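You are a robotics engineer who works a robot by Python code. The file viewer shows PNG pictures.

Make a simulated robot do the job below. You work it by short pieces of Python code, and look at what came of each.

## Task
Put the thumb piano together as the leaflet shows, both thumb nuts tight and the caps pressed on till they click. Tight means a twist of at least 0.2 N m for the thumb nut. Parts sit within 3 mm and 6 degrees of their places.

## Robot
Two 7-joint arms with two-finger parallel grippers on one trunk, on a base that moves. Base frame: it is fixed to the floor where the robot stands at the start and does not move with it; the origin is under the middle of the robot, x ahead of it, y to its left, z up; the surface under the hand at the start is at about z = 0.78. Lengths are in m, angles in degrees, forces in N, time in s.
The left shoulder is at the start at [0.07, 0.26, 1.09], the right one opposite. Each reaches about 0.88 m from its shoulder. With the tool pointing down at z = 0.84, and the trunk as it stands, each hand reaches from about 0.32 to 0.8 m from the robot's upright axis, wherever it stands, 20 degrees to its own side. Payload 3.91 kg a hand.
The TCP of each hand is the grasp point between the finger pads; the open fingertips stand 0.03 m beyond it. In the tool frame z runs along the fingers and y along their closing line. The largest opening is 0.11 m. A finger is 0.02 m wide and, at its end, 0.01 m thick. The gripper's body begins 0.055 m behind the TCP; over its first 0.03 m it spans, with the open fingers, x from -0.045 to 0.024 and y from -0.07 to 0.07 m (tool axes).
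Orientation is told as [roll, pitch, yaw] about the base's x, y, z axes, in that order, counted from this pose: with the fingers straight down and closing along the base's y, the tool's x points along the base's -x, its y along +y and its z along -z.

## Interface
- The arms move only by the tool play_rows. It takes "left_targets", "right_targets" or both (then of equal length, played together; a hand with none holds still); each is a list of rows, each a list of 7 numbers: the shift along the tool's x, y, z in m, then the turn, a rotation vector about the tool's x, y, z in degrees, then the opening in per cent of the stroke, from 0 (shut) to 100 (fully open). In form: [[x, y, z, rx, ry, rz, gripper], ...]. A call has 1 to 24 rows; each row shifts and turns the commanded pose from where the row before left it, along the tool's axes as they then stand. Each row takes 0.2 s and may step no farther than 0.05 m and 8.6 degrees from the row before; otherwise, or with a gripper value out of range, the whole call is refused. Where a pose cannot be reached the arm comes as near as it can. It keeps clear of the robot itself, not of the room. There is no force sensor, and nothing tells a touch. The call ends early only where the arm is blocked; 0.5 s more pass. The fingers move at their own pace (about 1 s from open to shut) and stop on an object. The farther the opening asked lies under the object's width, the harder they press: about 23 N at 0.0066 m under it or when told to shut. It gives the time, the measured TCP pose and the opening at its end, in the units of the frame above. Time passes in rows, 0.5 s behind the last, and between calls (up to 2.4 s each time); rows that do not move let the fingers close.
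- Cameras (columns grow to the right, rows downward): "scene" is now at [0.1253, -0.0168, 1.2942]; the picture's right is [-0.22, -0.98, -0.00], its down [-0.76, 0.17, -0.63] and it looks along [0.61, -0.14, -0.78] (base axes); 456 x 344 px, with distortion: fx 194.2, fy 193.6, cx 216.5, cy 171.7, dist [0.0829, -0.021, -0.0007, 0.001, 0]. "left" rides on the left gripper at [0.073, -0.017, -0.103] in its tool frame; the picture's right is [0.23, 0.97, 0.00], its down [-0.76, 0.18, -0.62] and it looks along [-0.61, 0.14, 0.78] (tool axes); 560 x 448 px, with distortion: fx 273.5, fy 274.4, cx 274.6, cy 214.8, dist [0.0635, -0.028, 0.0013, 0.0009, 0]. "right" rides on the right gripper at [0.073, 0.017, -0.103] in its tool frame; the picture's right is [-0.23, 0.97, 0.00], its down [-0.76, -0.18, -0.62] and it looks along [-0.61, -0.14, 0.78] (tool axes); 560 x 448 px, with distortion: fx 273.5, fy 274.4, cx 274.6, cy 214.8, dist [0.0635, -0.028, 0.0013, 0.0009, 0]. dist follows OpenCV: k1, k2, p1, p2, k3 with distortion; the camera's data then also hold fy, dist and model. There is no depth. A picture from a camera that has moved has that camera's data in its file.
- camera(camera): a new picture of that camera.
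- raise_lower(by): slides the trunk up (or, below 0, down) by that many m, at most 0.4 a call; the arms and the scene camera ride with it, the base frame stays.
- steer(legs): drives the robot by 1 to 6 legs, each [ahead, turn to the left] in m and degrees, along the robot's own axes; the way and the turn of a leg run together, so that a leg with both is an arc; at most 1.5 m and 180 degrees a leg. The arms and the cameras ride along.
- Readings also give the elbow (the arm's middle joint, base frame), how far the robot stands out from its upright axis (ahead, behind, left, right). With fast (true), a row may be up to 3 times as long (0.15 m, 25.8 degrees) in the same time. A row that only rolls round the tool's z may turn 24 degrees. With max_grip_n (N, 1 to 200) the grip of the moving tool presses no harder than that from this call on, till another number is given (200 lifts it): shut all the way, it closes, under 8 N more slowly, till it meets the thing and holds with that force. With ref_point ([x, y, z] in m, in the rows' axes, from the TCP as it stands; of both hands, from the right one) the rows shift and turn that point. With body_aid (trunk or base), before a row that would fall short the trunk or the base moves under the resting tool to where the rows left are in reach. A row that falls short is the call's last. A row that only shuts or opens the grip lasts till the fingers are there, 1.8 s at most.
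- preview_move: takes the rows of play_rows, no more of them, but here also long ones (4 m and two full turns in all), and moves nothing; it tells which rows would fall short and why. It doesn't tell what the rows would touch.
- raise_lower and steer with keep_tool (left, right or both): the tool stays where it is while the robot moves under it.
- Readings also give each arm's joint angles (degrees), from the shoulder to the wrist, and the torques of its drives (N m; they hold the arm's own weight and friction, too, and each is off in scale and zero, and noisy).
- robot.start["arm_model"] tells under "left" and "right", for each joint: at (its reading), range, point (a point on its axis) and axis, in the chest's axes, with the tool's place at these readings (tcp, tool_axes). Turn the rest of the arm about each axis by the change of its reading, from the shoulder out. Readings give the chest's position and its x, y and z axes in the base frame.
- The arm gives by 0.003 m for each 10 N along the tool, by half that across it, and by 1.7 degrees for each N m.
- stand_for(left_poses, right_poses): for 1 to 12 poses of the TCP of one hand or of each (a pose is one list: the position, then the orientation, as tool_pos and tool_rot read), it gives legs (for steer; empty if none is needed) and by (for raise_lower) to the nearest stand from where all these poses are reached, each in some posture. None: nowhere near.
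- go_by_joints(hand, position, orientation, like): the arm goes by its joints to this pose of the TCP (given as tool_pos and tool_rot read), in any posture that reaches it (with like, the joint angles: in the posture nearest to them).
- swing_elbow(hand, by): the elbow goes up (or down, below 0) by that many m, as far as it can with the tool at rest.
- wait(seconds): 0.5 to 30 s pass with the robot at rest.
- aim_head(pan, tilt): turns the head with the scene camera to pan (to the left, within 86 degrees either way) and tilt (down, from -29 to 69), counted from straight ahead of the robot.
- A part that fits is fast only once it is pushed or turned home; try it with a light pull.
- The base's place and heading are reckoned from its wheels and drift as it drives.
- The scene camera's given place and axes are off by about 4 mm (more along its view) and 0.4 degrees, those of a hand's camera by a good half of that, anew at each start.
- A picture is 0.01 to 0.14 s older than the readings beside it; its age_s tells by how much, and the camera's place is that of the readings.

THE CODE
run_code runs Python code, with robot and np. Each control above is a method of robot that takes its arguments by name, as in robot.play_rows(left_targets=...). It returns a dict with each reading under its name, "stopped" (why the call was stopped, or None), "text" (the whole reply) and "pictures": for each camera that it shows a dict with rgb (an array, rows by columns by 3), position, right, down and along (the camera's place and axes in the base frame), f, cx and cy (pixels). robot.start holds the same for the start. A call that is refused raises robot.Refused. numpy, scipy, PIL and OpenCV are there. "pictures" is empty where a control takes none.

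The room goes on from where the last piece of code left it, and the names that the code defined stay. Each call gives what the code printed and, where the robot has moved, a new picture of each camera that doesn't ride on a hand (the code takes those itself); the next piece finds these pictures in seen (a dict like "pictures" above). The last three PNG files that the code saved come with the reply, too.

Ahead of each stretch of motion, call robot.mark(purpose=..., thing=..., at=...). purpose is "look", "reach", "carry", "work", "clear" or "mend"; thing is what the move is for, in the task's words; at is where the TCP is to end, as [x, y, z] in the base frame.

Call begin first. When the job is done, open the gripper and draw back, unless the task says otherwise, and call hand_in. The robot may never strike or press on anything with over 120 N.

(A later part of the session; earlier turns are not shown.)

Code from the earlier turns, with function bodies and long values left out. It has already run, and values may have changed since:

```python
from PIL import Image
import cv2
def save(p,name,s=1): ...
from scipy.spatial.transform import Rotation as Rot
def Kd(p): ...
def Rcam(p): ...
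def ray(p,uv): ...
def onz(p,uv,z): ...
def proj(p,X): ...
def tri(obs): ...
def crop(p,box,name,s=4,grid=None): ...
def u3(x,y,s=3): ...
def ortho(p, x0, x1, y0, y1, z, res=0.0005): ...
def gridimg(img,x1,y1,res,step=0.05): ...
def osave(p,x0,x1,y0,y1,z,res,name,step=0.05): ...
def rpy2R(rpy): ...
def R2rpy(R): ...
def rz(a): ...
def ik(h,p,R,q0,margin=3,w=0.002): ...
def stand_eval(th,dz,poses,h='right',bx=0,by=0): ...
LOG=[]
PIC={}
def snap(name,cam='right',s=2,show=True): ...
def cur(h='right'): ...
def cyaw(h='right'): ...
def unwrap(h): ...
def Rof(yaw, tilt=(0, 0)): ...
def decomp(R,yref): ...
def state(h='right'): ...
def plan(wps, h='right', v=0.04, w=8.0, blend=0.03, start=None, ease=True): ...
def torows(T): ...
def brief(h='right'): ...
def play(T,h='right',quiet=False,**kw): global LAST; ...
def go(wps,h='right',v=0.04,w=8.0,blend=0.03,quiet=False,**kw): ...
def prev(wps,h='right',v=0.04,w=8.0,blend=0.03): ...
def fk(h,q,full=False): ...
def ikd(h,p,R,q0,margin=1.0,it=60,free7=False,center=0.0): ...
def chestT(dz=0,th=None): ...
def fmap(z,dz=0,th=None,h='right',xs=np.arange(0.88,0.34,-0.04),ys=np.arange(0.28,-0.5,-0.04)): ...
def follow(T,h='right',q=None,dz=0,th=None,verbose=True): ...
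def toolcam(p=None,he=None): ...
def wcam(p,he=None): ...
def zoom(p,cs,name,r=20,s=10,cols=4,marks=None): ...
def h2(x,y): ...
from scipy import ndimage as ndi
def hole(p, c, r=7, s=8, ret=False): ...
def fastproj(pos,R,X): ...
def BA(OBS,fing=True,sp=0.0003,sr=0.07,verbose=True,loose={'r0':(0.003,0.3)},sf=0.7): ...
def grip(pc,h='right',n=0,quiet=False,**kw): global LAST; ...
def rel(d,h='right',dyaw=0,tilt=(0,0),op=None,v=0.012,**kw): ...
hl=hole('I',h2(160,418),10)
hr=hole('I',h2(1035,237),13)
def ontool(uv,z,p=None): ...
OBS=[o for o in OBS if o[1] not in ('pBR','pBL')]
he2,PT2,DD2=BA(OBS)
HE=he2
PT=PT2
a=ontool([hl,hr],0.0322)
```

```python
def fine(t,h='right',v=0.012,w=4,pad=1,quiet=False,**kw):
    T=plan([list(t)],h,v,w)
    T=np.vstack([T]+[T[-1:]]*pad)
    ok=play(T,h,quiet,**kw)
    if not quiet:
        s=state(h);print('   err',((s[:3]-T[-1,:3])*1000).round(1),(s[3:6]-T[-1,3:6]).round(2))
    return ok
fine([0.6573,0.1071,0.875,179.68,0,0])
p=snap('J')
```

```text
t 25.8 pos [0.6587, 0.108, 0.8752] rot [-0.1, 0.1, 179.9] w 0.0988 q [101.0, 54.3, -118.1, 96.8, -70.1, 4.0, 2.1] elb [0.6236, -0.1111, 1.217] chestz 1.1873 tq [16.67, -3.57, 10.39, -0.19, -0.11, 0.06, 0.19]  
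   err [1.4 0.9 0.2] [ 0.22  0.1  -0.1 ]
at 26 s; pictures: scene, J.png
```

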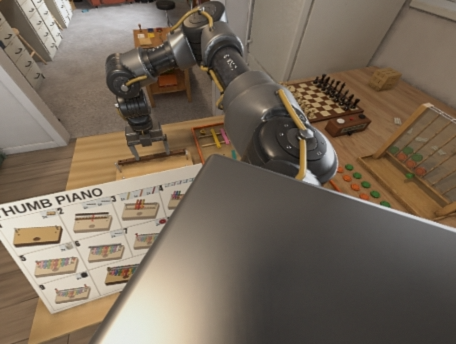

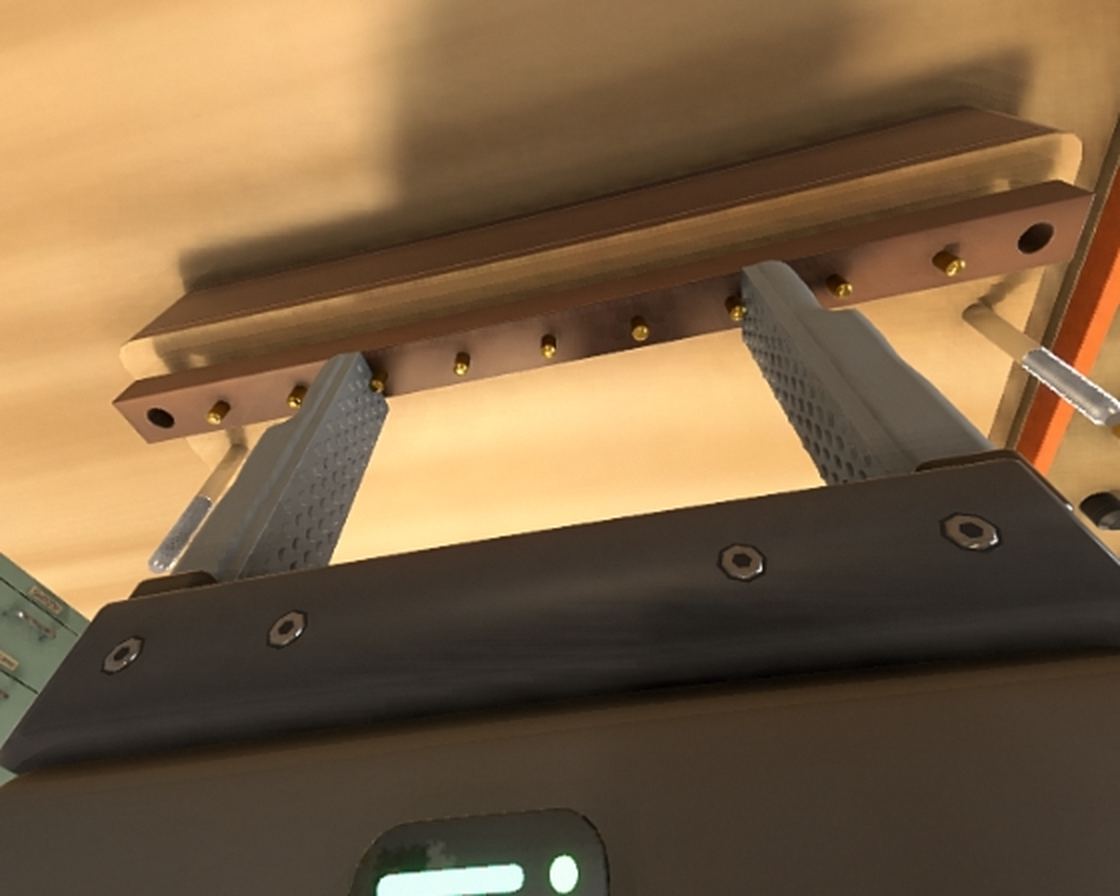

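```python
import re
def parse(txt,key):
    return np.array(eval(re.search(re.escape(key)+r': (\[.*?\])\n',txt).group(1)))
rp=np.array([0.6098,0.1662,1.1935]);rR=rpy2R([0,0,50.1]);cp=rp.copy();cR=rR.copy()
for h,T,txt in LOG:
    if T is not None:
        Rt=Rof(T[3],T[4:6]);cp=cp+cR@rR.T@(T[:3]-rp);cR=cR@rR.T@Rt
    rp=parse(txt,'right_tool_pos');rR=rpy2R(parse(txt,'right_tool_rot'))
    print(rp,((rp-cp)*1000).round(1),Rot.from_matrix(rR@cR.T).as_rotvec(degrees=True).round(2),parse(txt,'chest position'))
LAST=robot.wait(seconds=0.5);brief()
```

```text
[0.6501 0.0619 0.9749] [ 0.1  1.9 -0.1] [-0.02  0.32  0.5 ] [0.0004 0.0006 1.1889]
[ 0.6896 -0.0517  0.9249] [ 0.4  0.5 -0.4] [-0.02  0.12  0.2 ] [0.0002 0.0006 1.189 ]
[ 0.7645 -0.1891  0.9045] [ 0.3  1.7 -1. ] [0.18 0.12 0.3 ] [ 0.001  -0.0004  1.1881]
[ 0.8248 -0.3242  0.8814] [ 0.8  2.9 -0.1] [0.08 0.02 0.  ] [-0.0001  0.0001  1.1889]
[ 0.8293 -0.2805  0.8478] [ 2.1  2.1 -0.3] [-0.22  0.01  0.4 ] [-0.0001 -0.0002  1.1866]
[ 0.8281 -0.2786  0.828 ] [1.7 3.2 0.9] [-0.12 -0.28 -0.05] [-0.0002  0.0008  1.188 ]
[ 0.8282 -0.2789  0.8281] [1.4 4.1 0.2] [-0.12 -0.18 -0.25] [0.0001 0.0007 1.1879]
[ 0.8284 -0.2795  0.828 ] [1.6 3.5 0.1] [-0.22  0.11  0.35] [0.0001 0.0008 1.1879]
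[ 0.8279 -0.28    0.8621] [2.1 3.2 0.2] [0.18 0.21 0.15] [ 0.0007 -0.0007  1.1878]
[0.6565 0.1069 0.8963] [-0.3  1.8 -1.6] [-0.02  0.22  0.05] [ 0.0006 -0.0005  1.1873]
[0.6587 0.108  0.8752] [ 1.   2.7 -1.4] [0.08 0.12 0.27] [ 0.0006 -0.0006  1.1873]
t 26.3 pos [0.6587, 0.108, 0.8753] rot [-0.1, 0.2, 179.9] w 0.0988 q [101.1, 54.3, -118.1, 96.9, -70.1, 4.0, 2.1] elb [0.6236, -0.1111, 1.217] chestz 1.1873 tq [16.24, -4.26, 10.08, -0.51, -0.2, 0.24, 0.18]
at 26 s; pictures: scene
```

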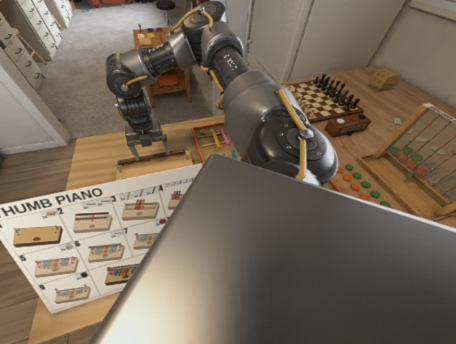

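```python
print(proj(wcam('J'),[PT['stL'],PT['stR']]))
sb=[np.r_[PT['stL'][:2],0.8205],np.r_[PT['stR'][:2],0.8205]]
uv=proj(wcam('J'),sb)
zoom('J',[proj(wcam('J'),PT['stL']),uv[0],uv[1]],'a.png',r=14,s=14)
a=gridimg(ortho(wcam('I'),0.655,0.69,-0.04,0.26,0.8205,0.00022),0.69,0.26,0.00022,0.02)
b=gridimg(ortho(wcam('J'),0.655,0.69,-0.04,0.26,0.8205,0.00022),0.69,0.26,0.00022,0.02)
c=gridimg(ortho(wcam('A'),0.655,0.69,-0.04,0.26,0.8205,0.00022),0.69,0.26,0.00022,0.02)
d=gridimg(ortho(wcam('B'),0.655,0.69,-0.04,0.26,0.8205,0.00022),0.69,0.26,0.00022,0.02)
Image.fromarray(np.vstack([a,b,c,d])).save('b.png')
```

```text
[[ 79.3179 283.791 ]
 [557.5625 208.172 ]]
at 26 s; pictures: a.png, b.png
```

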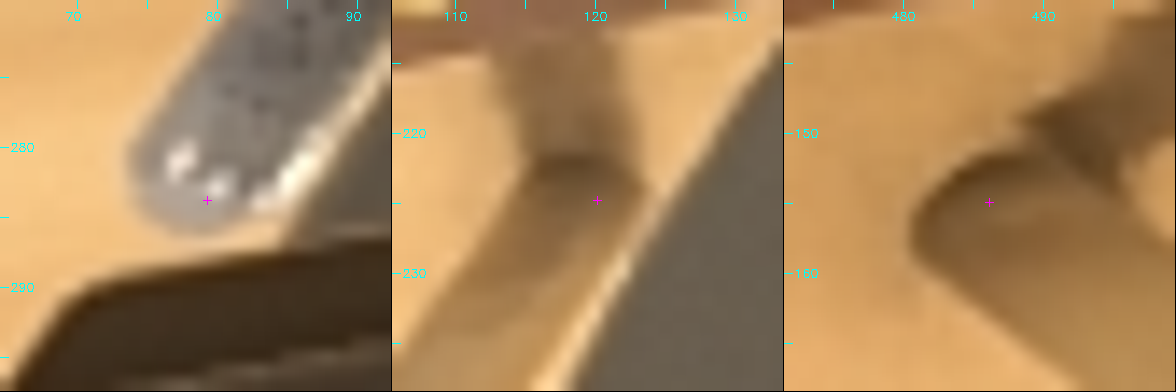

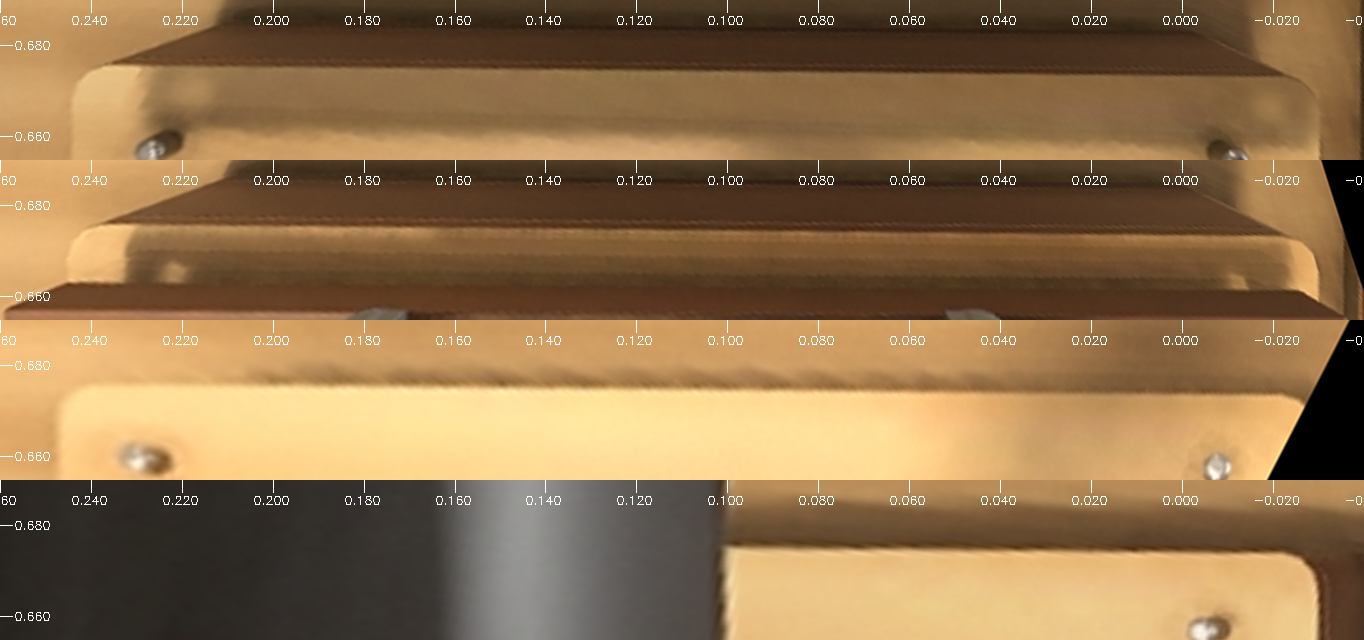

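```python
def relpath(ds,h='right',v=0.006,w=4,pad=1,quiet=False,**kw):
    s=state(h);wps=[]
    for d in ds:
        d=np.r_[d,np.zeros(7-len(d))];t=s+d;t[6]=s[6] if d[6]==0 else d[6];wps.append(list(t))
    T=plan(wps,h,v,w,blend=0.001)
    T=np.vstack([T]+[T[-1:]]*pad);ok=play(T,h,quiet,**kw)
    if not quiet:
        s=state(h);print('   err',((s[:3]-T[-1,:3])*1000).round(1),(s[3:6]-T[-1,3:6]).round(2))
    return ok
relpath([[-0.0012,-0.0004,-0.002,-0.15],[-0.0012,-0.0004,-0.0102,-0.15]],v=0.003)
p=snap('K')
print(ontool([hole('K',hl,10),hole('K',hr,13)],0.0322))
```

```text
t 27.6 pos [0.6572, 0.1057, 0.867] rot [-0.1, 0.1, 179.8] w 0.0988 q [99.8, 54.3, -118.1, 96.7, -69.2, 3.2, 2.1] elb [0.6238, -0.1127, 1.2122] chestz 1.1873 tq [16.32, -3.42, 10.65, -0.68, -0.34, 0.16, 0.09]  
   err [-0.3 -1.9  1.9] [ 0.05 -0.    0.1 ]
[[ 0.0011 -0.1164  0.0322]
 [-0.0001  0.1157  0.0322]]
at 28 s; pictures: scene, K.png
```

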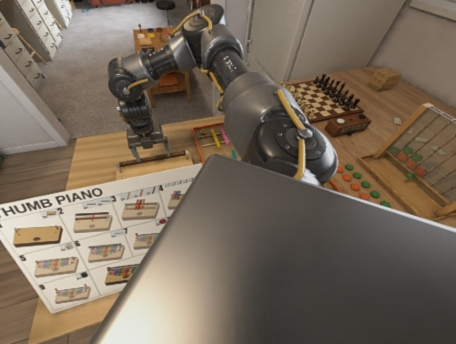

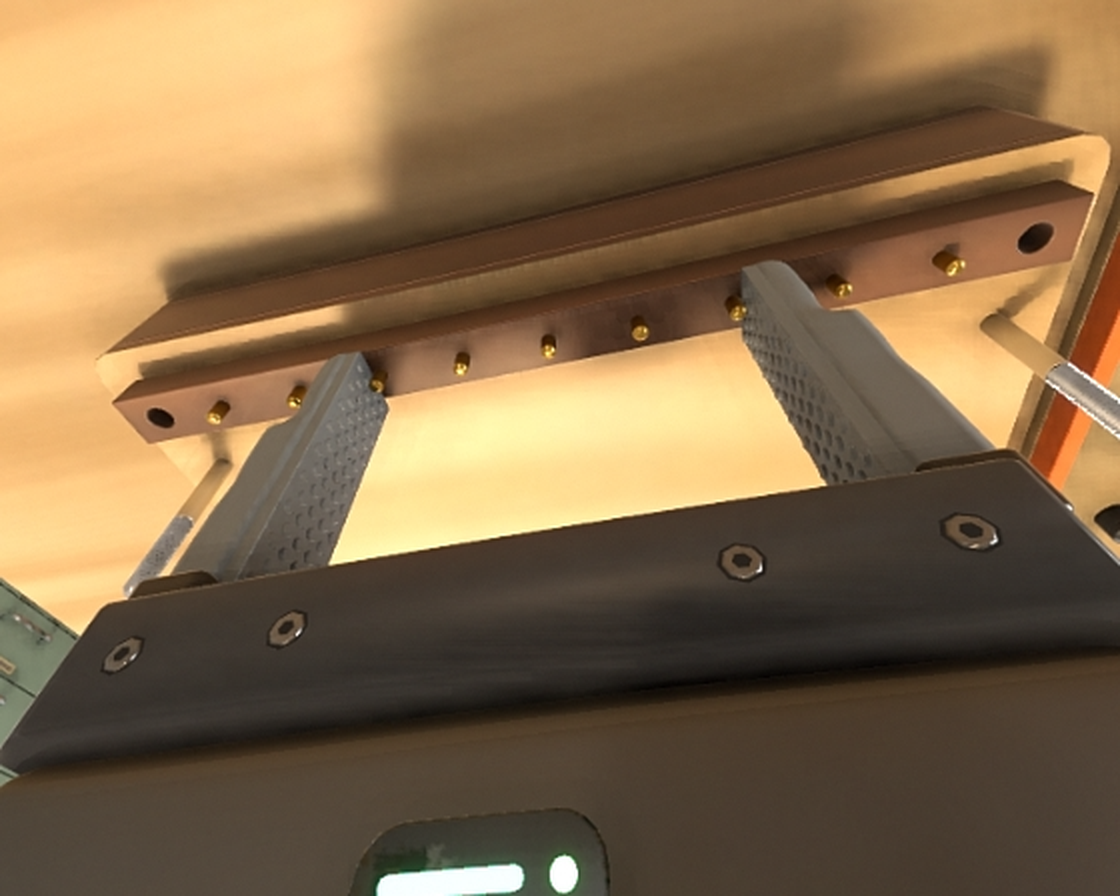

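```python
ims=[gridimg(ortho(wcam(n),0.62,0.69,-0.04,0.26,0.8205,0.00022),0.69,0.26,0.00022,0.02) for n in ['I','J','K']]
Image.fromarray(np.vstack(ims)).save('b.png')
for n in ['I','J','K']:
    p=PIC[n];c=p['chest'];C=p['cax'].T;P_,Rt=fk('right',p['q']);print(n,p['tp'],(C@P_+c-p['tp'])*1000, (p['position']-wcam(n)['position'])*1000)
```

```text
I [0.6565 0.1069 0.8963] [ 0.6156 -0.0069  1.9354] [1.5522 0.1981 4.6761]
J [0.6587 0.108  0.8752] [ 0.1314 -1.1266  0.984 ] [ 2.1836 -2.6068  3.836 ]
K [0.6572 0.1057 0.867 ] [0.4836 0.5274 0.1867] [2.8123 0.017  3.036 ]
at 28 s; pictures: b.png
```

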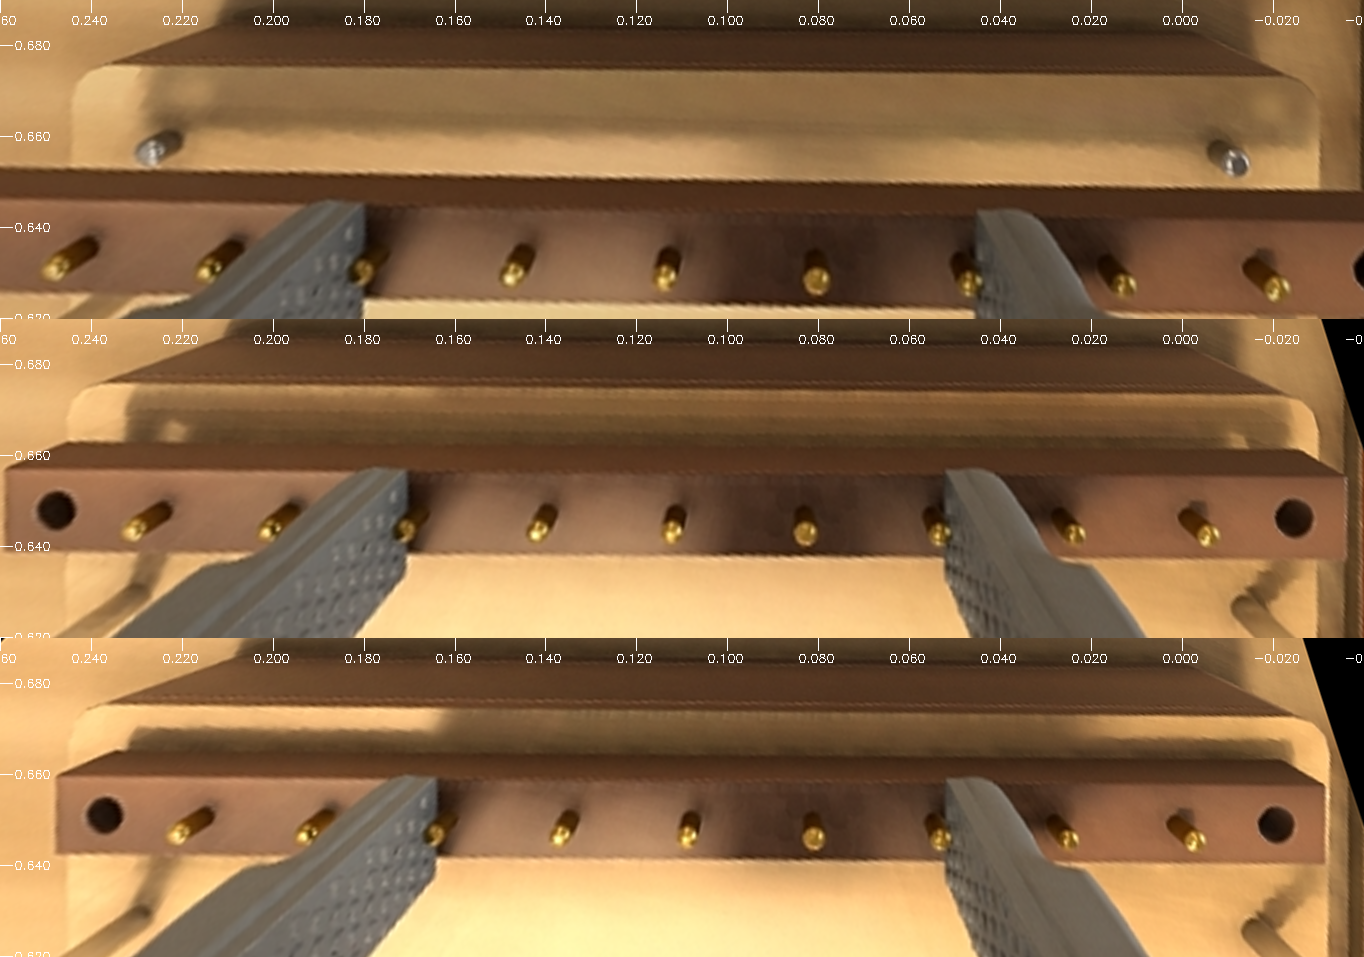

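```python
relpath([[0,0,-0.0012]],pad=1)
robot.mark(purpose='clear',thing='back rest',at=[0.65,0.09,0.92])
grip(100)
go([[0.657,0.106,0.895,179.7,0,0],[0.645,0.07,0.925,180]],v=0.025)
p=snap('L')
```

```text
t 28.4 pos [0.657, 0.1074, 0.8647] rot [0.0, 0.1, 179.8] w 0.0988 q [99.6, 54.2, -118.2, 96.7, -69.0, 3.1, 2.1] elb [0.6234, -0.1149, 1.2152] chestz 1.1873 tq [15.63, -3.67, 10.22, -0.67, -0.24, 0.15, 0.11]  
   err [-0.2  1.7 -1.1] [-0.  -0.1  0. ]
t 28.9 pos [0.6572, 0.1074, 0.8644] rot [0.0, 0.1, 179.9] w 0.1098 q [99.6, 54.2, -118.2, 96.6, -69.0, 3.1, 2.1] elb [0.6241, -0.1121, 1.2145] chestz 1.1873 tq [15.8, -2.98, 10.69, 0.2, -0.07, 0.15, 0.17]  
t 30.3 pos [0.6433, 0.07, 0.9257] rot [-0.2, 0.2, 179.9] w 0.1098 q [111.0, 60.2, -121.5, 106.9, -74.3, 5.8, 5.0] elb [0.6159, -0.1567, 1.2535] chestz 1.1898 tq [14.28, -6.55, 10.77, -0.96, -0.35, 0.21, 0.1]
at 30 s; pictures: scene, L.png
```

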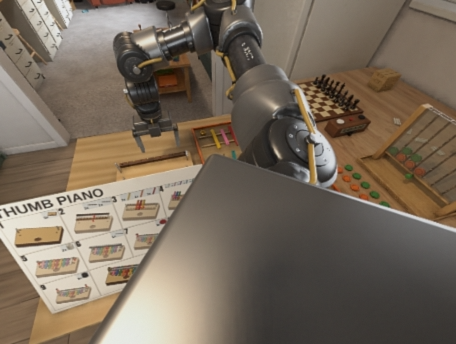

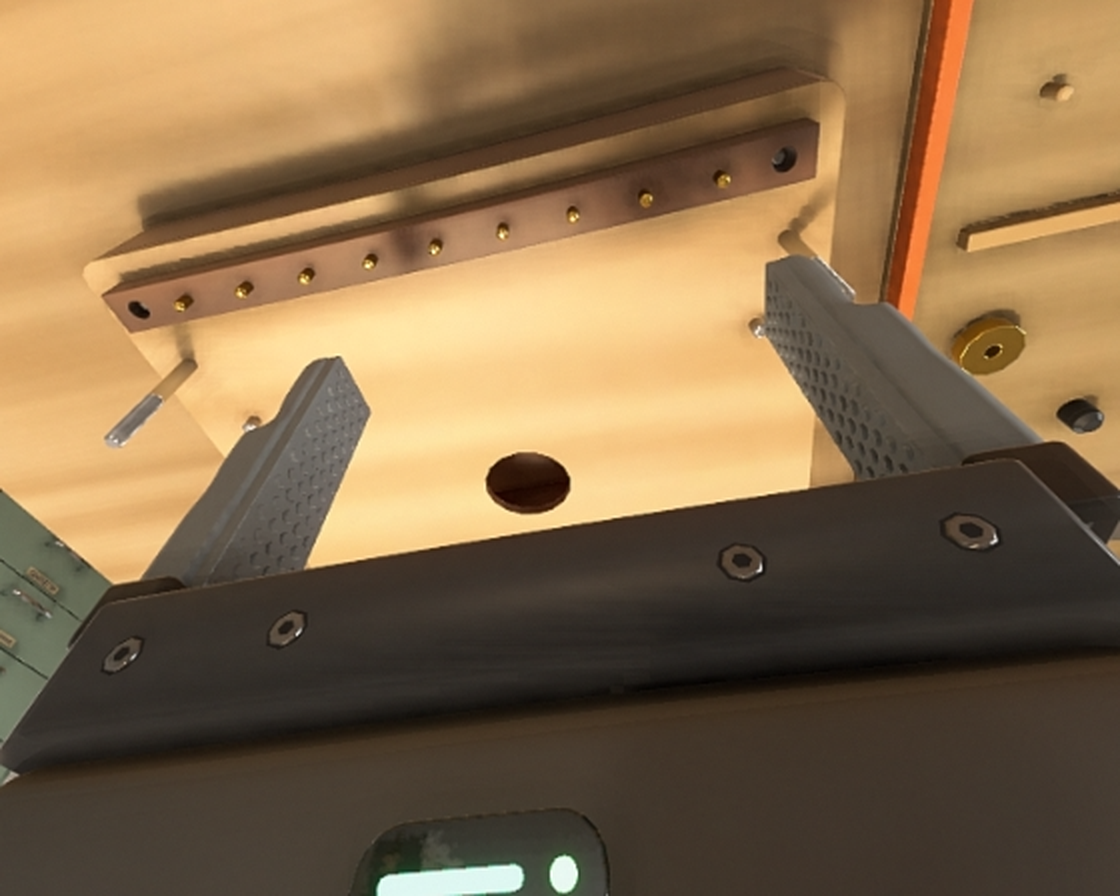

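```python
zoom('L',[(378,163),(126,211),(391,79),(69,155),(57,220),(217,124)],'a.png',r=12,s=14,cols=3)
wp=[[0.62,-0.12,0.905,181,0,0,60],[0.53,-0.44,0.88,183,0,0,45],[0.455,-0.455,0.85],[0.455,-0.455,0.818]]
prev(wp);o=follow(plan(wp))
```

```text
18 right hand would fall short: row 5, 6, 7, 8, 9, 10, 11, 12, 13, 14, 15, 16 (row 5: joint 3, 5 at its end (1 is at the shoulder); short by 0.006 m and 0.0 degrees; another posture of the arm reaches the last pose; with body_aid the robot looks for a place from which the rows are in reach)
[  0.643   0.07    0.926 179.9  ] [ 111   60 -121  107  -74    6    5] 0.0 [ 0.62 -0.16  1.25]
[  0.641   0.05    0.923 180.019] [ 112   63 -122  109  -75    5    4] 0.0 [ 0.61 -0.18  1.25]
[  0.636   0.012   0.919 180.234] [ 114   69 -123  113  -77    3    2] 0.0 [ 0.61 -0.22  1.24]
[  0.632  -0.025   0.915 180.449] [ 115   75 -124  116  -79    1   -1] 0.0 [ 0.6  -0.25  1.23]
[  0.627  -0.062   0.911 180.665] [ 118   82 -124  119  -82    0   -5] 0.0 [ 0.58 -0.29  1.21]
[  0.622  -0.099   0.907 180.88 ] [ 140   87 -146  120  -84   -1   -9] 3.1 [ 0.56 -0.32  1.2 ]
[  0.615  -0.136   0.904 181.101] [ 138   90 -146  118  -84   -4  -12] 29.9 [ 0.56 -0.33  1.19]
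[  0.605  -0.172   0.901 181.327] [ 79 101 -87 123 -83  -2 -19] 0.0 [ 0.51 -0.38  1.2 ]
[  0.595  -0.208   0.898 181.553] [ 79 107 -89 123 -80  -3 -25] 0.0 [ 0.48 -0.41  1.21]
[  0.585  -0.245   0.895 181.779] [ 78 112 -91 123 -78  -3 -31] 0.0 [ 0.45 -0.43  1.21]
[  0.575  -0.281   0.892 182.005] [ 78 118 -93 121 -76  -2 -38] 0.0 [ 0.42 -0.45  1.22]
[  0.565  -0.317   0.89  182.231] [ 78 122 -95 119 -74  -2 -46] 0.0 [ 0.39 -0.46  1.22]
[  0.554  -0.353   0.887 182.458] [ 78 127 -97 116 -72  -1 -53] 0.0 [ 0.37 -0.47  1.23]
[  0.544  -0.389   0.884 182.684] [ 78 130 -99 112 -70   0 -61] 0.0 [ 0.34 -0.48  1.23]
[  0.532  -0.425   0.88  182.903] [  78  134 -102  108  -69    1  -69] 0.0 [ 0.32 -0.48  1.23]
[  0.504  -0.445   0.87  182.999] [  79  138 -105  108  -66    1  -73] 0.0 [ 0.29 -0.49  1.23]
[  0.47   -0.452   0.855 183.   ] [  81  142 -109  111  -64   -2  -76] 0.0 [ 0.26 -0.49  1.22]
[  0.455  -0.455   0.831 183.   ] [  84  143 -114  110  -62   -4  -78] 0.0 [ 0.25 -0.49  1.21]
[  0.455  -0.455   0.818 183.   ] [  85  143 -116  109  -61   -6  -79] 0.0 [ 0.25 -0.49  1.2 ]
at 30 s; pictures: scene, a.png
```

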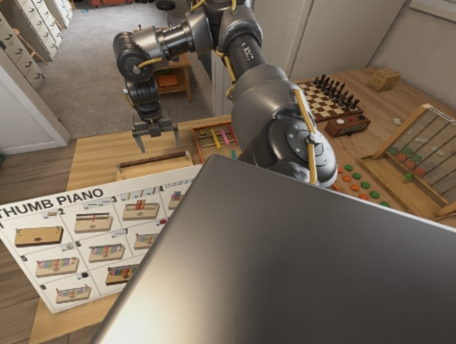

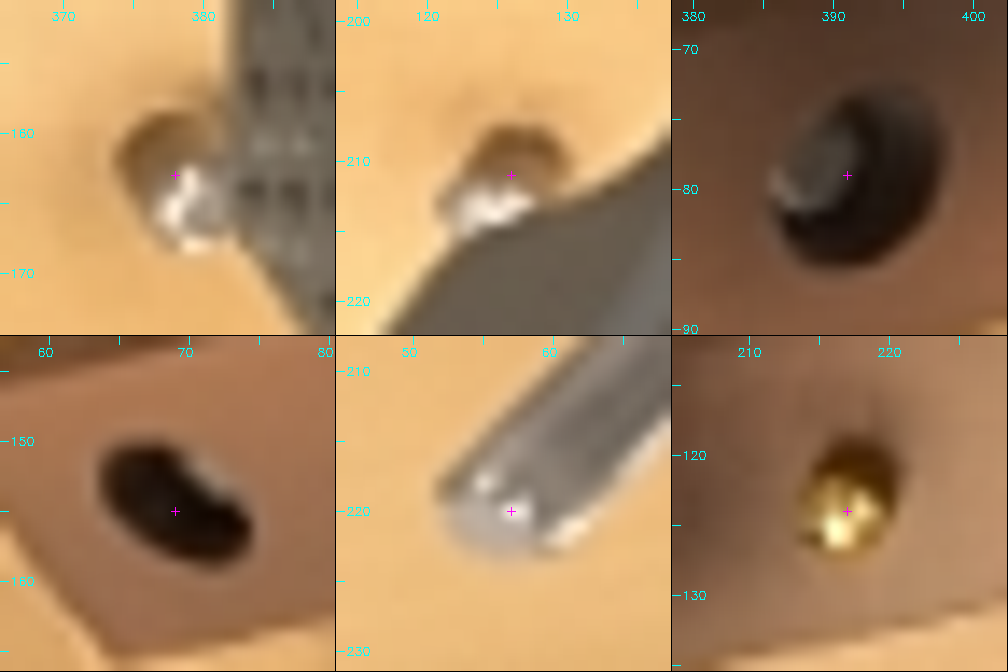

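```python
keyp=dict(sp2=[0.8025,-0.391,0.82],nut2=[0.803,-0.117,0.818],orange=[0.735,-0.42,0.822],stL=[0.629,0.23,0.86],stLhi=[0.629,0.23,0.93],bar=[0.385,-0.275,0.816],cap=[0.485,-0.11,0.82],wash=[0.435,-0.145,0.816],bridge=[0.455,-0.455,0.818])
for dz in [0.0,0.04,0.06,0.08,0.11]:
    c,C=chestT(dz);s=''
    for k,pp in keyp.items():
        best=min((ikd('right',C.T@(np.array(pp)-c),C.T@Rof(120),q0,free7=True,it=80) for q0 in ([90,60,-115,70,-68,10,50],[65,120,-120,100,-40,0,50])),key=lambda x:round(x[1]))
        s+=' %s e%.0f el%.0f j5 %.0f|'%(k,best[1],best[0][3],best[0][4])
    o=follow(plan(wp),dz=dz,verbose=False)
    print(dz,s,' path',max(e for q,e in o).round(1),min(q[4] for q,e in o).round(),o[-1][0].round())
```

```text
0.0  sp2 e0 el34 j5 -54| nut2 e0 el64 j5 -63| orange e0 el55 j5 -65| stL e0 el81 j5 -73| stLhi e0 el84 j5 -79| bar e2 el143 j5 -0| cap e0 el141 j5 -68| wash e16 el143 j5 -0| bridge e0 el109 j5 -63|  path 29.9 -84.0 [  85.  143. -116.  109.  -61.   -6.  -79.]
0.04  sp2 e0 el35 j5 -38| nut2 e0 el61 j5 -56| orange e0 el56 j5 -48| stL e0 el78 j5 -69| stLhi e0 el83 j5 -76| bar e0 el139 j5 -42| cap e0 el136 j5 -58| wash e0 el142 j5 -50| bridge e0 el106 j5 -50|  path 0.1 -84.0 [ 101.  146. -117.  103.  -72.  -13.  -86.]
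0.06  sp2 e0 el34 j5 -30| nut2 e0 el59 j5 -53| orange e0 el56 j5 -38| stL e0 el76 j5 -67| stLhi e0 el82 j5 -74| bar e0 el136 j5 -50| cap e0 el133 j5 -52| wash e0 el138 j5 -44| bridge e0 el104 j5 -43|  path 0.0 -84.0 [ 103.  146. -119.  101.  -70.  -15.  -88.]
0.08  sp2 e0 el30 j5 -22| nut2 e0 el56 j5 -50| orange e0 el55 j5 -26| stL e0 el74 j5 -65| stLhi e0 el80 j5 -72| bar e0 el132 j5 6| cap e0 el130 j5 -47| wash e0 el135 j5 -37| bridge e0 el102 j5 -36|  path 0.0 -76.0 [ 102.  145. -125.   99.  -64.  -14.  -89.]
0.11  sp2 e0 el19 j5 -11| nut2 e0 el51 j5 -45| orange e0 el52 j5 -9| stL e0 el71 j5 -62| stLhi e0 el78 j5 -69| bar e0 el128 j5 14| cap e0 el125 j5 -40| wash e0 el130 j5 -29| bridge e0 el98 j5 -34|  path 0.0 -64.0 [  98.  138. -137.   96.  -49.  -10.  -86.]
at 30 s; pictures: none, as the robot has not moved
```

```python
for f,c in [('pFR',(379.8,165.4)),('pFL',(124.5,214.2)),('rhR',(391.7,79.1)),('rhL',(69.1,154.4)),('stL',(55.7,221.6))]: OBS.append(('L',f,np.array(c)))
print(onz(wcam('L'),[(379.8,165.4),(124.5,214.2)],0.8273),onz(wcam('L'),[(391.7,79.1),(69.1,154.4)],0.8322),onz(wcam('L'),[(55.7,221.6)],0.8725))
robot.mark(purpose='reach',thing='bridge',at=[0.455,-0.455,0.818])
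LAST=robot.raise_lower(by=0.08,keep_tool='right');brief()
prev(wp)
```

```text
[[ 0.5925 -0.0037  0.8273]
 [ 0.5949  0.2208  0.8273]] [[ 0.6561 -0.0089  0.8322]
 [ 0.6578  0.2243  0.8322]] [0.6272 0.2318 0.8725]
t 32.0 pos [0.6447, 0.0714, 0.9242] rot [0.0, 0.1, 179.9] w 0.1098 q [101.1, 58.2, -124.8, 102.5, -64.0, 0.3, 3.0] elb [0.6253, -0.1425, 1.2963] chestz 1.2686 tq [14.45, -4.47, 9.66, -0.07, -0.1, 0.15, 0.06]  
18 every row is in reach
at 32 s; pictures: scene
```

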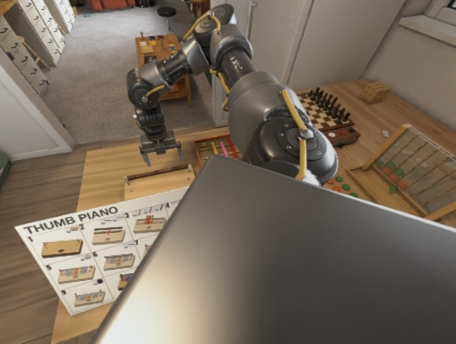

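```python
go([[0.62,-0.12,0.91,181,0,0,70],[0.535,-0.44,0.895,183,0,0,40]],blend=0.06)
p=snap('M')
osave(wcam('M'),0.32,0.62,-0.52,-0.36,0.796,0.00025,'a.png',0.02)
```

```text
t 36.1 pos [0.533, -0.4405, 0.8947] rot [0.0, -0.3, -177.4] w 0.044 q [86.3, 131.6, -114.1, 100.6, -63.3, -2.4, -74.5] elb [0.3302, -0.4806, 1.2664] chestz 1.2658 tq [-5.82, 0.23, 9.75, 0.15, -0.07, 0.09, 0.19]
at 36 s; pictures: scene, M.png, a.png
```

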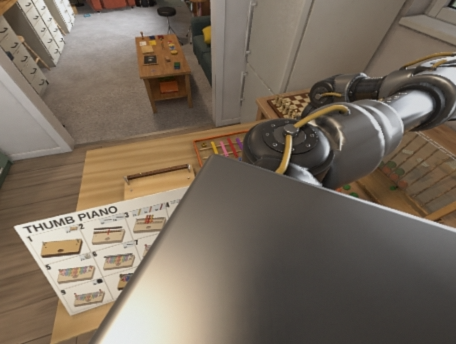

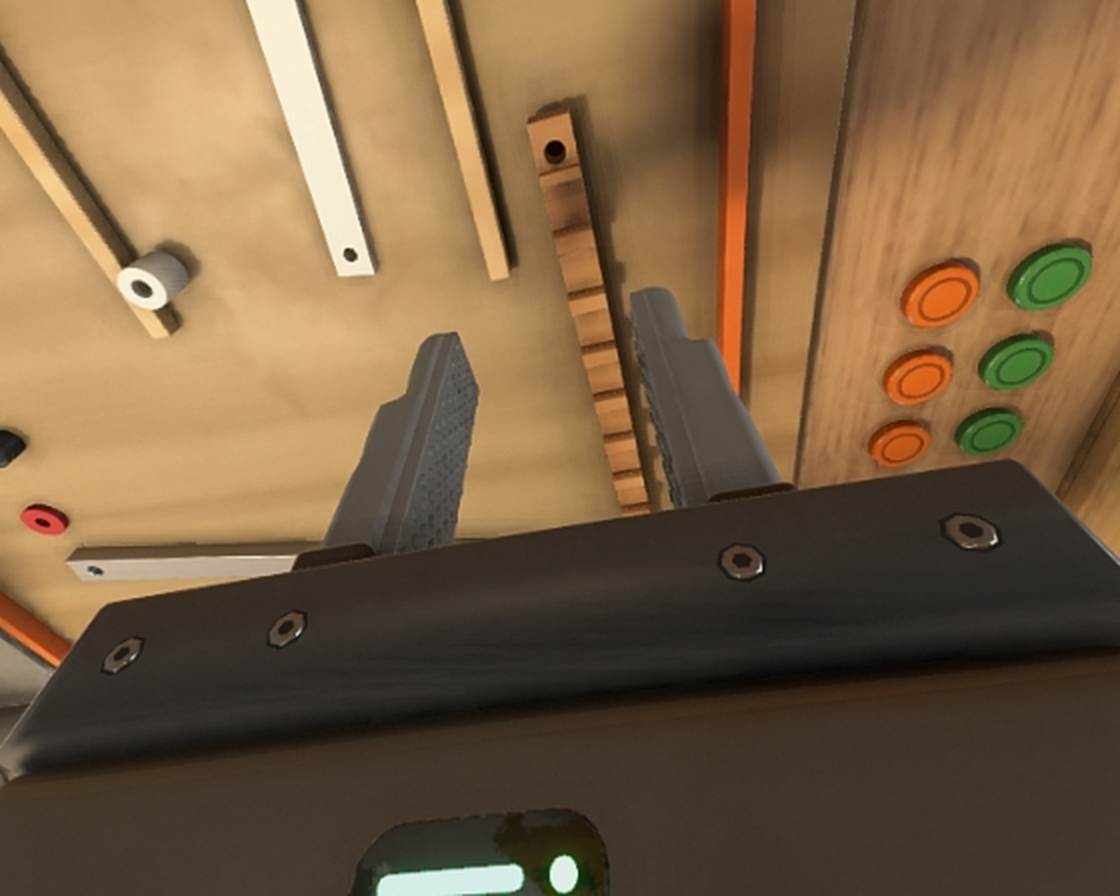

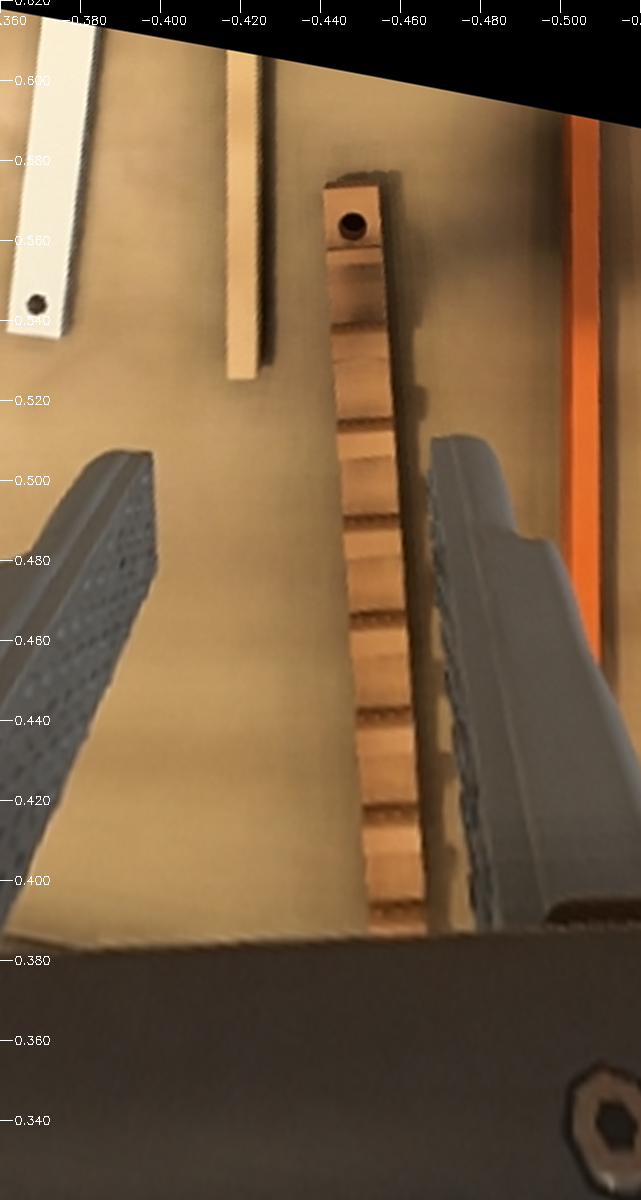

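```python
OBS.append(('M','brH',hole('M',h2(555,152),9)));OBS.append(('r0','brH',hole('r0',h2(450,240),4)))
OBS.append(('M','whiteH',hole('M',h2(350,255),6)));OBS.append(('r0','whiteH',hole('r0',h2(555,175),3)))
OBS.append(('M','sp1',hole('M',h2(142,288),8)));OBS.append(('r0','sp1',hole('r0',h2(666,158),4)))
go([[0.46,-0.4545,0.85,183.6,0,0,30],[0.452,-0.455,0.838],[0.452,-0.455,0.819]],v=0.025,blend=0.015)
p=snap('N')
def tortho(p,x0,x1,y0,y1,z,res,step=0.01):
    if isinstance(p,str): p=PIC[p]
    q=toolcam(p)
    # view from above with tool +x up and tool +y to the right
    xs=np.arange(x1,x0,-res);ys=np.arange(y0,y1,res);X,Y=np.meshgrid(xs,ys,indexing='ij')
    uv=proj(q,np.c_[X.ravel(),Y.ravel(),np.full(X.size,z)]).astype(np.float32)
    img=cv2.remap(p['rgb'],uv[:,0].reshape(X.shape),uv[:,1].reshape(X.shape),cv2.INTER_CUBIC)
    for x in np.arange(np.ceil(x0/step-1e-6)*step,x1,step):
        v=int(round((x1-x)/res));cv2.line(img,(0,v),(12,v),(0,255,255),1);cv2.putText(img,'%.0f'%(x*1000),(14,v+4),0,0.4,(0,255,255),1)
    for y in np.arange(np.ceil(y0/step-1e-6)*step,y1,step):
        u=int(round((y-y0)/res));cv2.line(img,(u,0),(u,12),(0,255,255),1);cv2.putText(img,'%.0f'%(y*1000),(u-8,24),0,0.4,(0,255,255),1)
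    return img
Image.fromarray(tortho('N',-0.08,0.08,-0.04,0.04,p['tp'][2]-0.796,0.00016)).save('a.png')
```

```text
t 38.6 pos [0.4537, -0.4579, 0.8176] rot [0.2, 0.2, -176.2] w 0.033 q [94.6, 140.7, -130.2, 100.5, -53.4, -10.0, -85.8] elb [0.2673, -0.4877, 1.2249] chestz 1.2675 tq [-8.66, -3.01, 8.78, 1.31, -0.15, 0.35, 0.1]
at 39 s; pictures: scene, N.png, a.png
```

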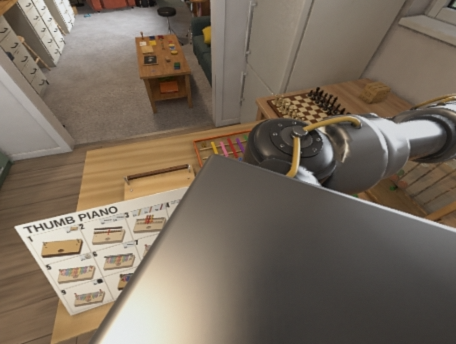

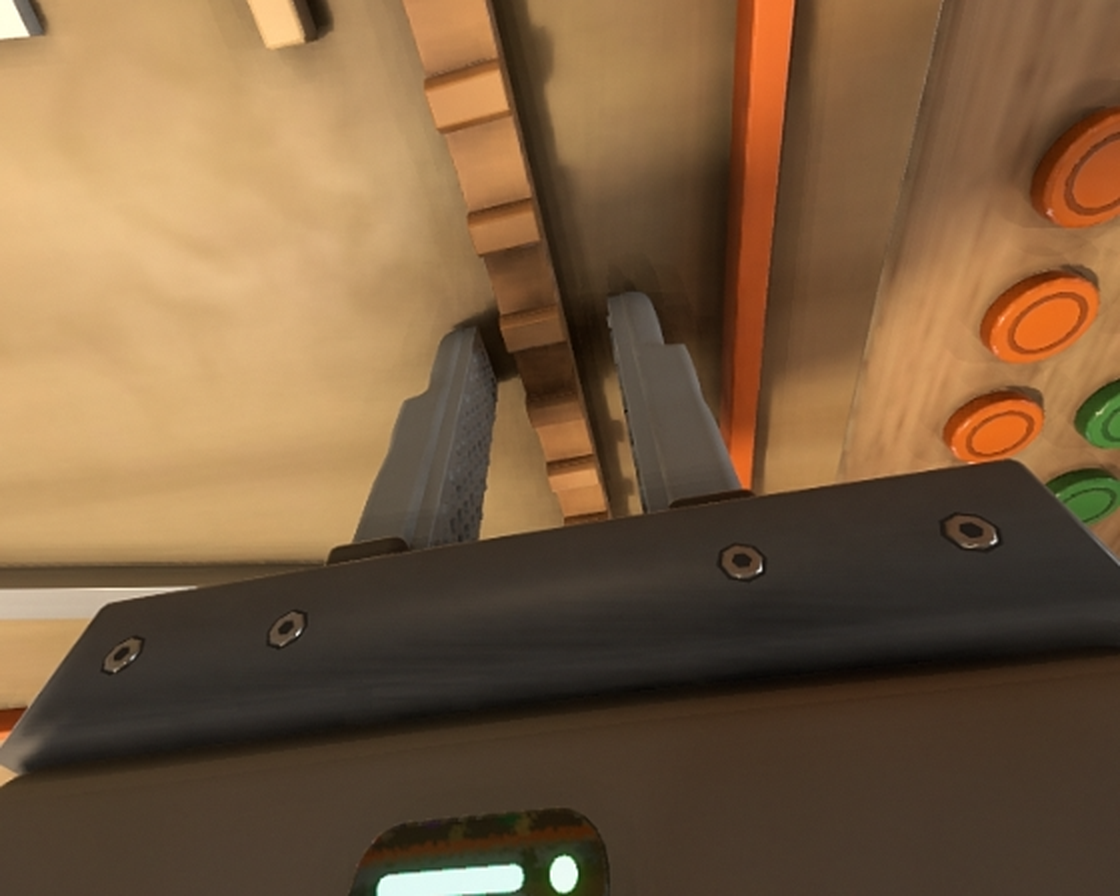

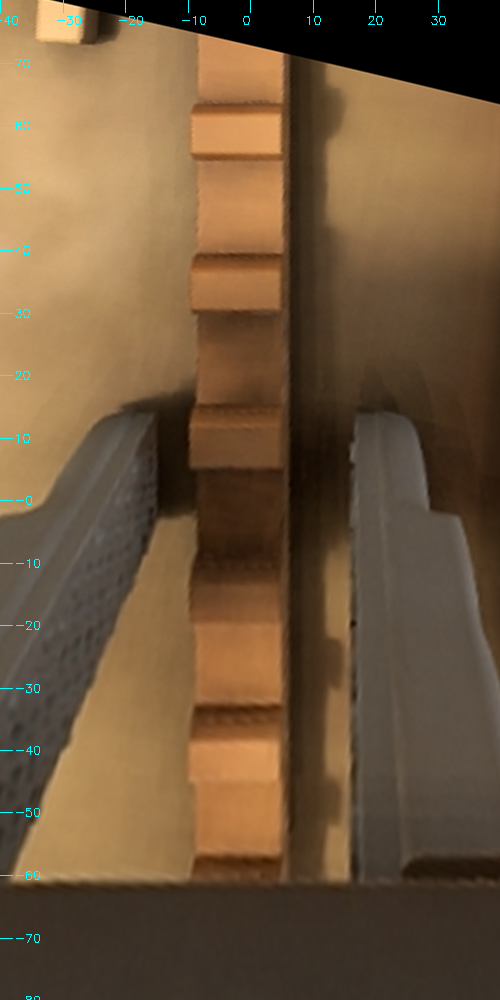

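```python
relpath([[0,0.0013,0,0,0,0,16]],pad=0,quiet=True)
grip(0)
p=snap('O',show=False)
wp=[[0.456,-0.452,0.875,184,0,0],[0.57,-0.2,0.915,235],[0.594,0.03,0.92,269.4],[0.594,0.108,0.90,269.4]]
r=prev(wp)
robot.mark(purpose='carry',thing='bridge',at=[0.594,0.108,0.855])
if 'every row' in r['text']:
    go(wp,blend=0.04);p=snap('Q')
```

```text
t 40.0 pos [0.4538, -0.455, 0.8192] rot [0.1, 0.1, -176.2] w 0.0135 q [95.7, 141.0, -129.9, 100.3, -54.5, -10.6, -86.1] elb [0.2651, -0.4903, 1.2227] chestz 1.2697 tq [-9.43, -3.24, 8.94, 1.62, -0.22, 0.21, 0.16]  
18 every row is in reach
t 44.0 pos [0.5913, 0.1073, 0.902] rot [0.5, 0.1, -90.6] w 0.0135 q [86.6, 54.6, -106.9, 106.7, -71.4, -7.9, -78.0] elb [0.6263, -0.1092, 1.2459] chestz 1.2692 tq [14.85, -0.08, 10.65, 1.2, -0.1, 0.01, 0.13]
at 44 s; pictures: scene, Q.png
```

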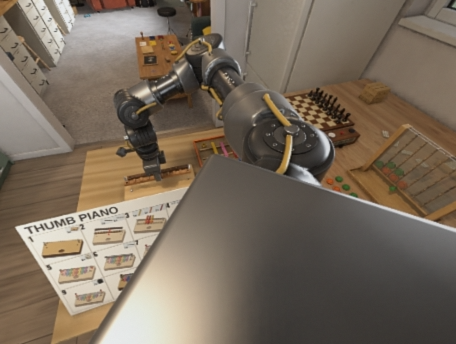

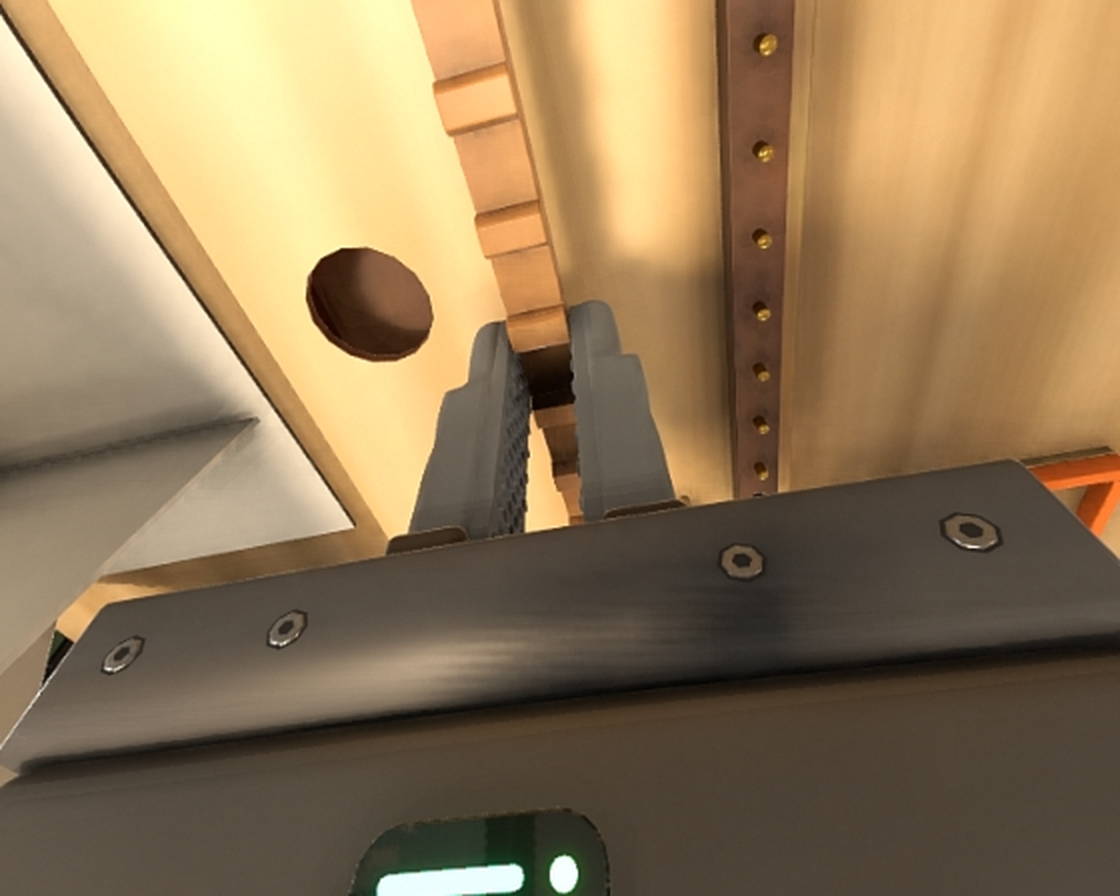

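```python
def brass(p,c,r=8,s=4):
    if isinstance(p,str): p=PIC[p]
    n=2*r*s+1;M=np.float32([[1/s,0,c[0]-r],[0,1/s,c[1]-r]])
    im=cv2.warpAffine(p['rgb'].astype(np.float32),M,(n,n),flags=cv2.INTER_CUBIC|cv2.WARP_INVERSE_MAP,borderMode=cv2.BORDER_REPLICATE)
    yy,xx=np.mgrid[:n,:n];d=np.hypot(xx-r*s,yy-r*s)/s
    G=im[...,1];bg=np.median(G[(d>r*0.75)&(d<r)]);top=np.percentile(G[d<r*0.6],85)
    m=ndi.binary_fill_holes((G>bg+0.3*(top-bg))&(d<r*0.95));lab,k=ndi.label(m)
    ids=lab[d<r*0.4];ids=ids[ids>0]
    if len(ids)==0: return None
    m=lab==np.bincount(ids).argmax();pts=np.c_[xx[m],yy[m]].astype(np.int32);mm=np.zeros((n,n),np.uint8);cv2.fillConvexPoly(mm,cv2.convexHull(pts),1);m=mm>0
    return np.array([xx[m].mean()/s+c[0]-r,yy[m].mean()/s+c[1]-r])
BOX=dict(o=np.array([0.6578,0.1074,0.8202]),a=-0.62)
def B2W(x,y,z): return BOX['o']+rz(BOX['a'])@np.array([x,y,z])
def W2B(X): return (np.array(X)-BOX['o'])@rz(BOX['a'])
def pins(n,ks,zd=0.0175):
    out={}
    for k in ks:
        X=B2W(0,0.024*k,zd);uv=proj(wcam(n),X);dep=(X-wcam(n)['position'])@wcam(n)['along'];r=int(round(0.0042/dep*273))+1
        c=brass(n,uv,r)
        if c is not None: c=brass(n,c,r)
        if c is not None: out[k]=c
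    return out
pq=pins('Q',[3,2,1,0,-1,-2,-3]);pl=pins('L',range(-4,5))
zoom('Q',[('Q',*c) for c in pq.values()]+[('L',*c) for c in pl.values()],'b.png',r=9,s=9,cols=8)
print((W2B(onz(wcam('Q'),list(pq.values()),0.8377))*1000).round(1))
print((W2B(onz(wcam('L'),list(pl.values()),0.8377))*1000).round(1))
print((W2B(onz(wcam('L'),[(379.8,165.4),(124.5,214.2)],0.8273))*1000).round(1),(W2B(onz(wcam('L'),[(391.7,79.1),(69.1,154.4)],0.8322))*1000).round(1))
Image.fromarray(np.hstack([tortho(n,-0.065,0.08,-0.02,0.02,0.0225,0.00014) for n in ['N','O','Q']])).save('a.png')
```

```text
[[  1.4  71.7  17.5]
 [ -0.8  47.1  17.5]
 [ -0.7  22.9  17.5]
 [ -0.6  -1.1  17.5]
 [ -0.5 -25.3  17.5]
 [ -0.3 -49.4  17.5]
 [ -0.1 -73.7  17.5]]
[[ -2.6 -98.3  17.5]
 [ -1.2 -72.2  17.5]
 [ -1.3 -48.3  17.5]
 [ -1.5 -23.9  17.5]
 [ -1.4   0.4  17.5]
 [ -1.3  24.6  17.5]
 [ -1.7  48.8  17.5]
 [ -1.9  73.5  17.5]
 [ -1.6  97.6  17.5]]
[[ -64.1 -111.8    7.1]
 [ -64.1  112.7    7.1]] [[  -0.4 -116.4   12. ]
 [  -1.3  116.9   12. ]]
at 44 s; pictures: b.png, a.png
```

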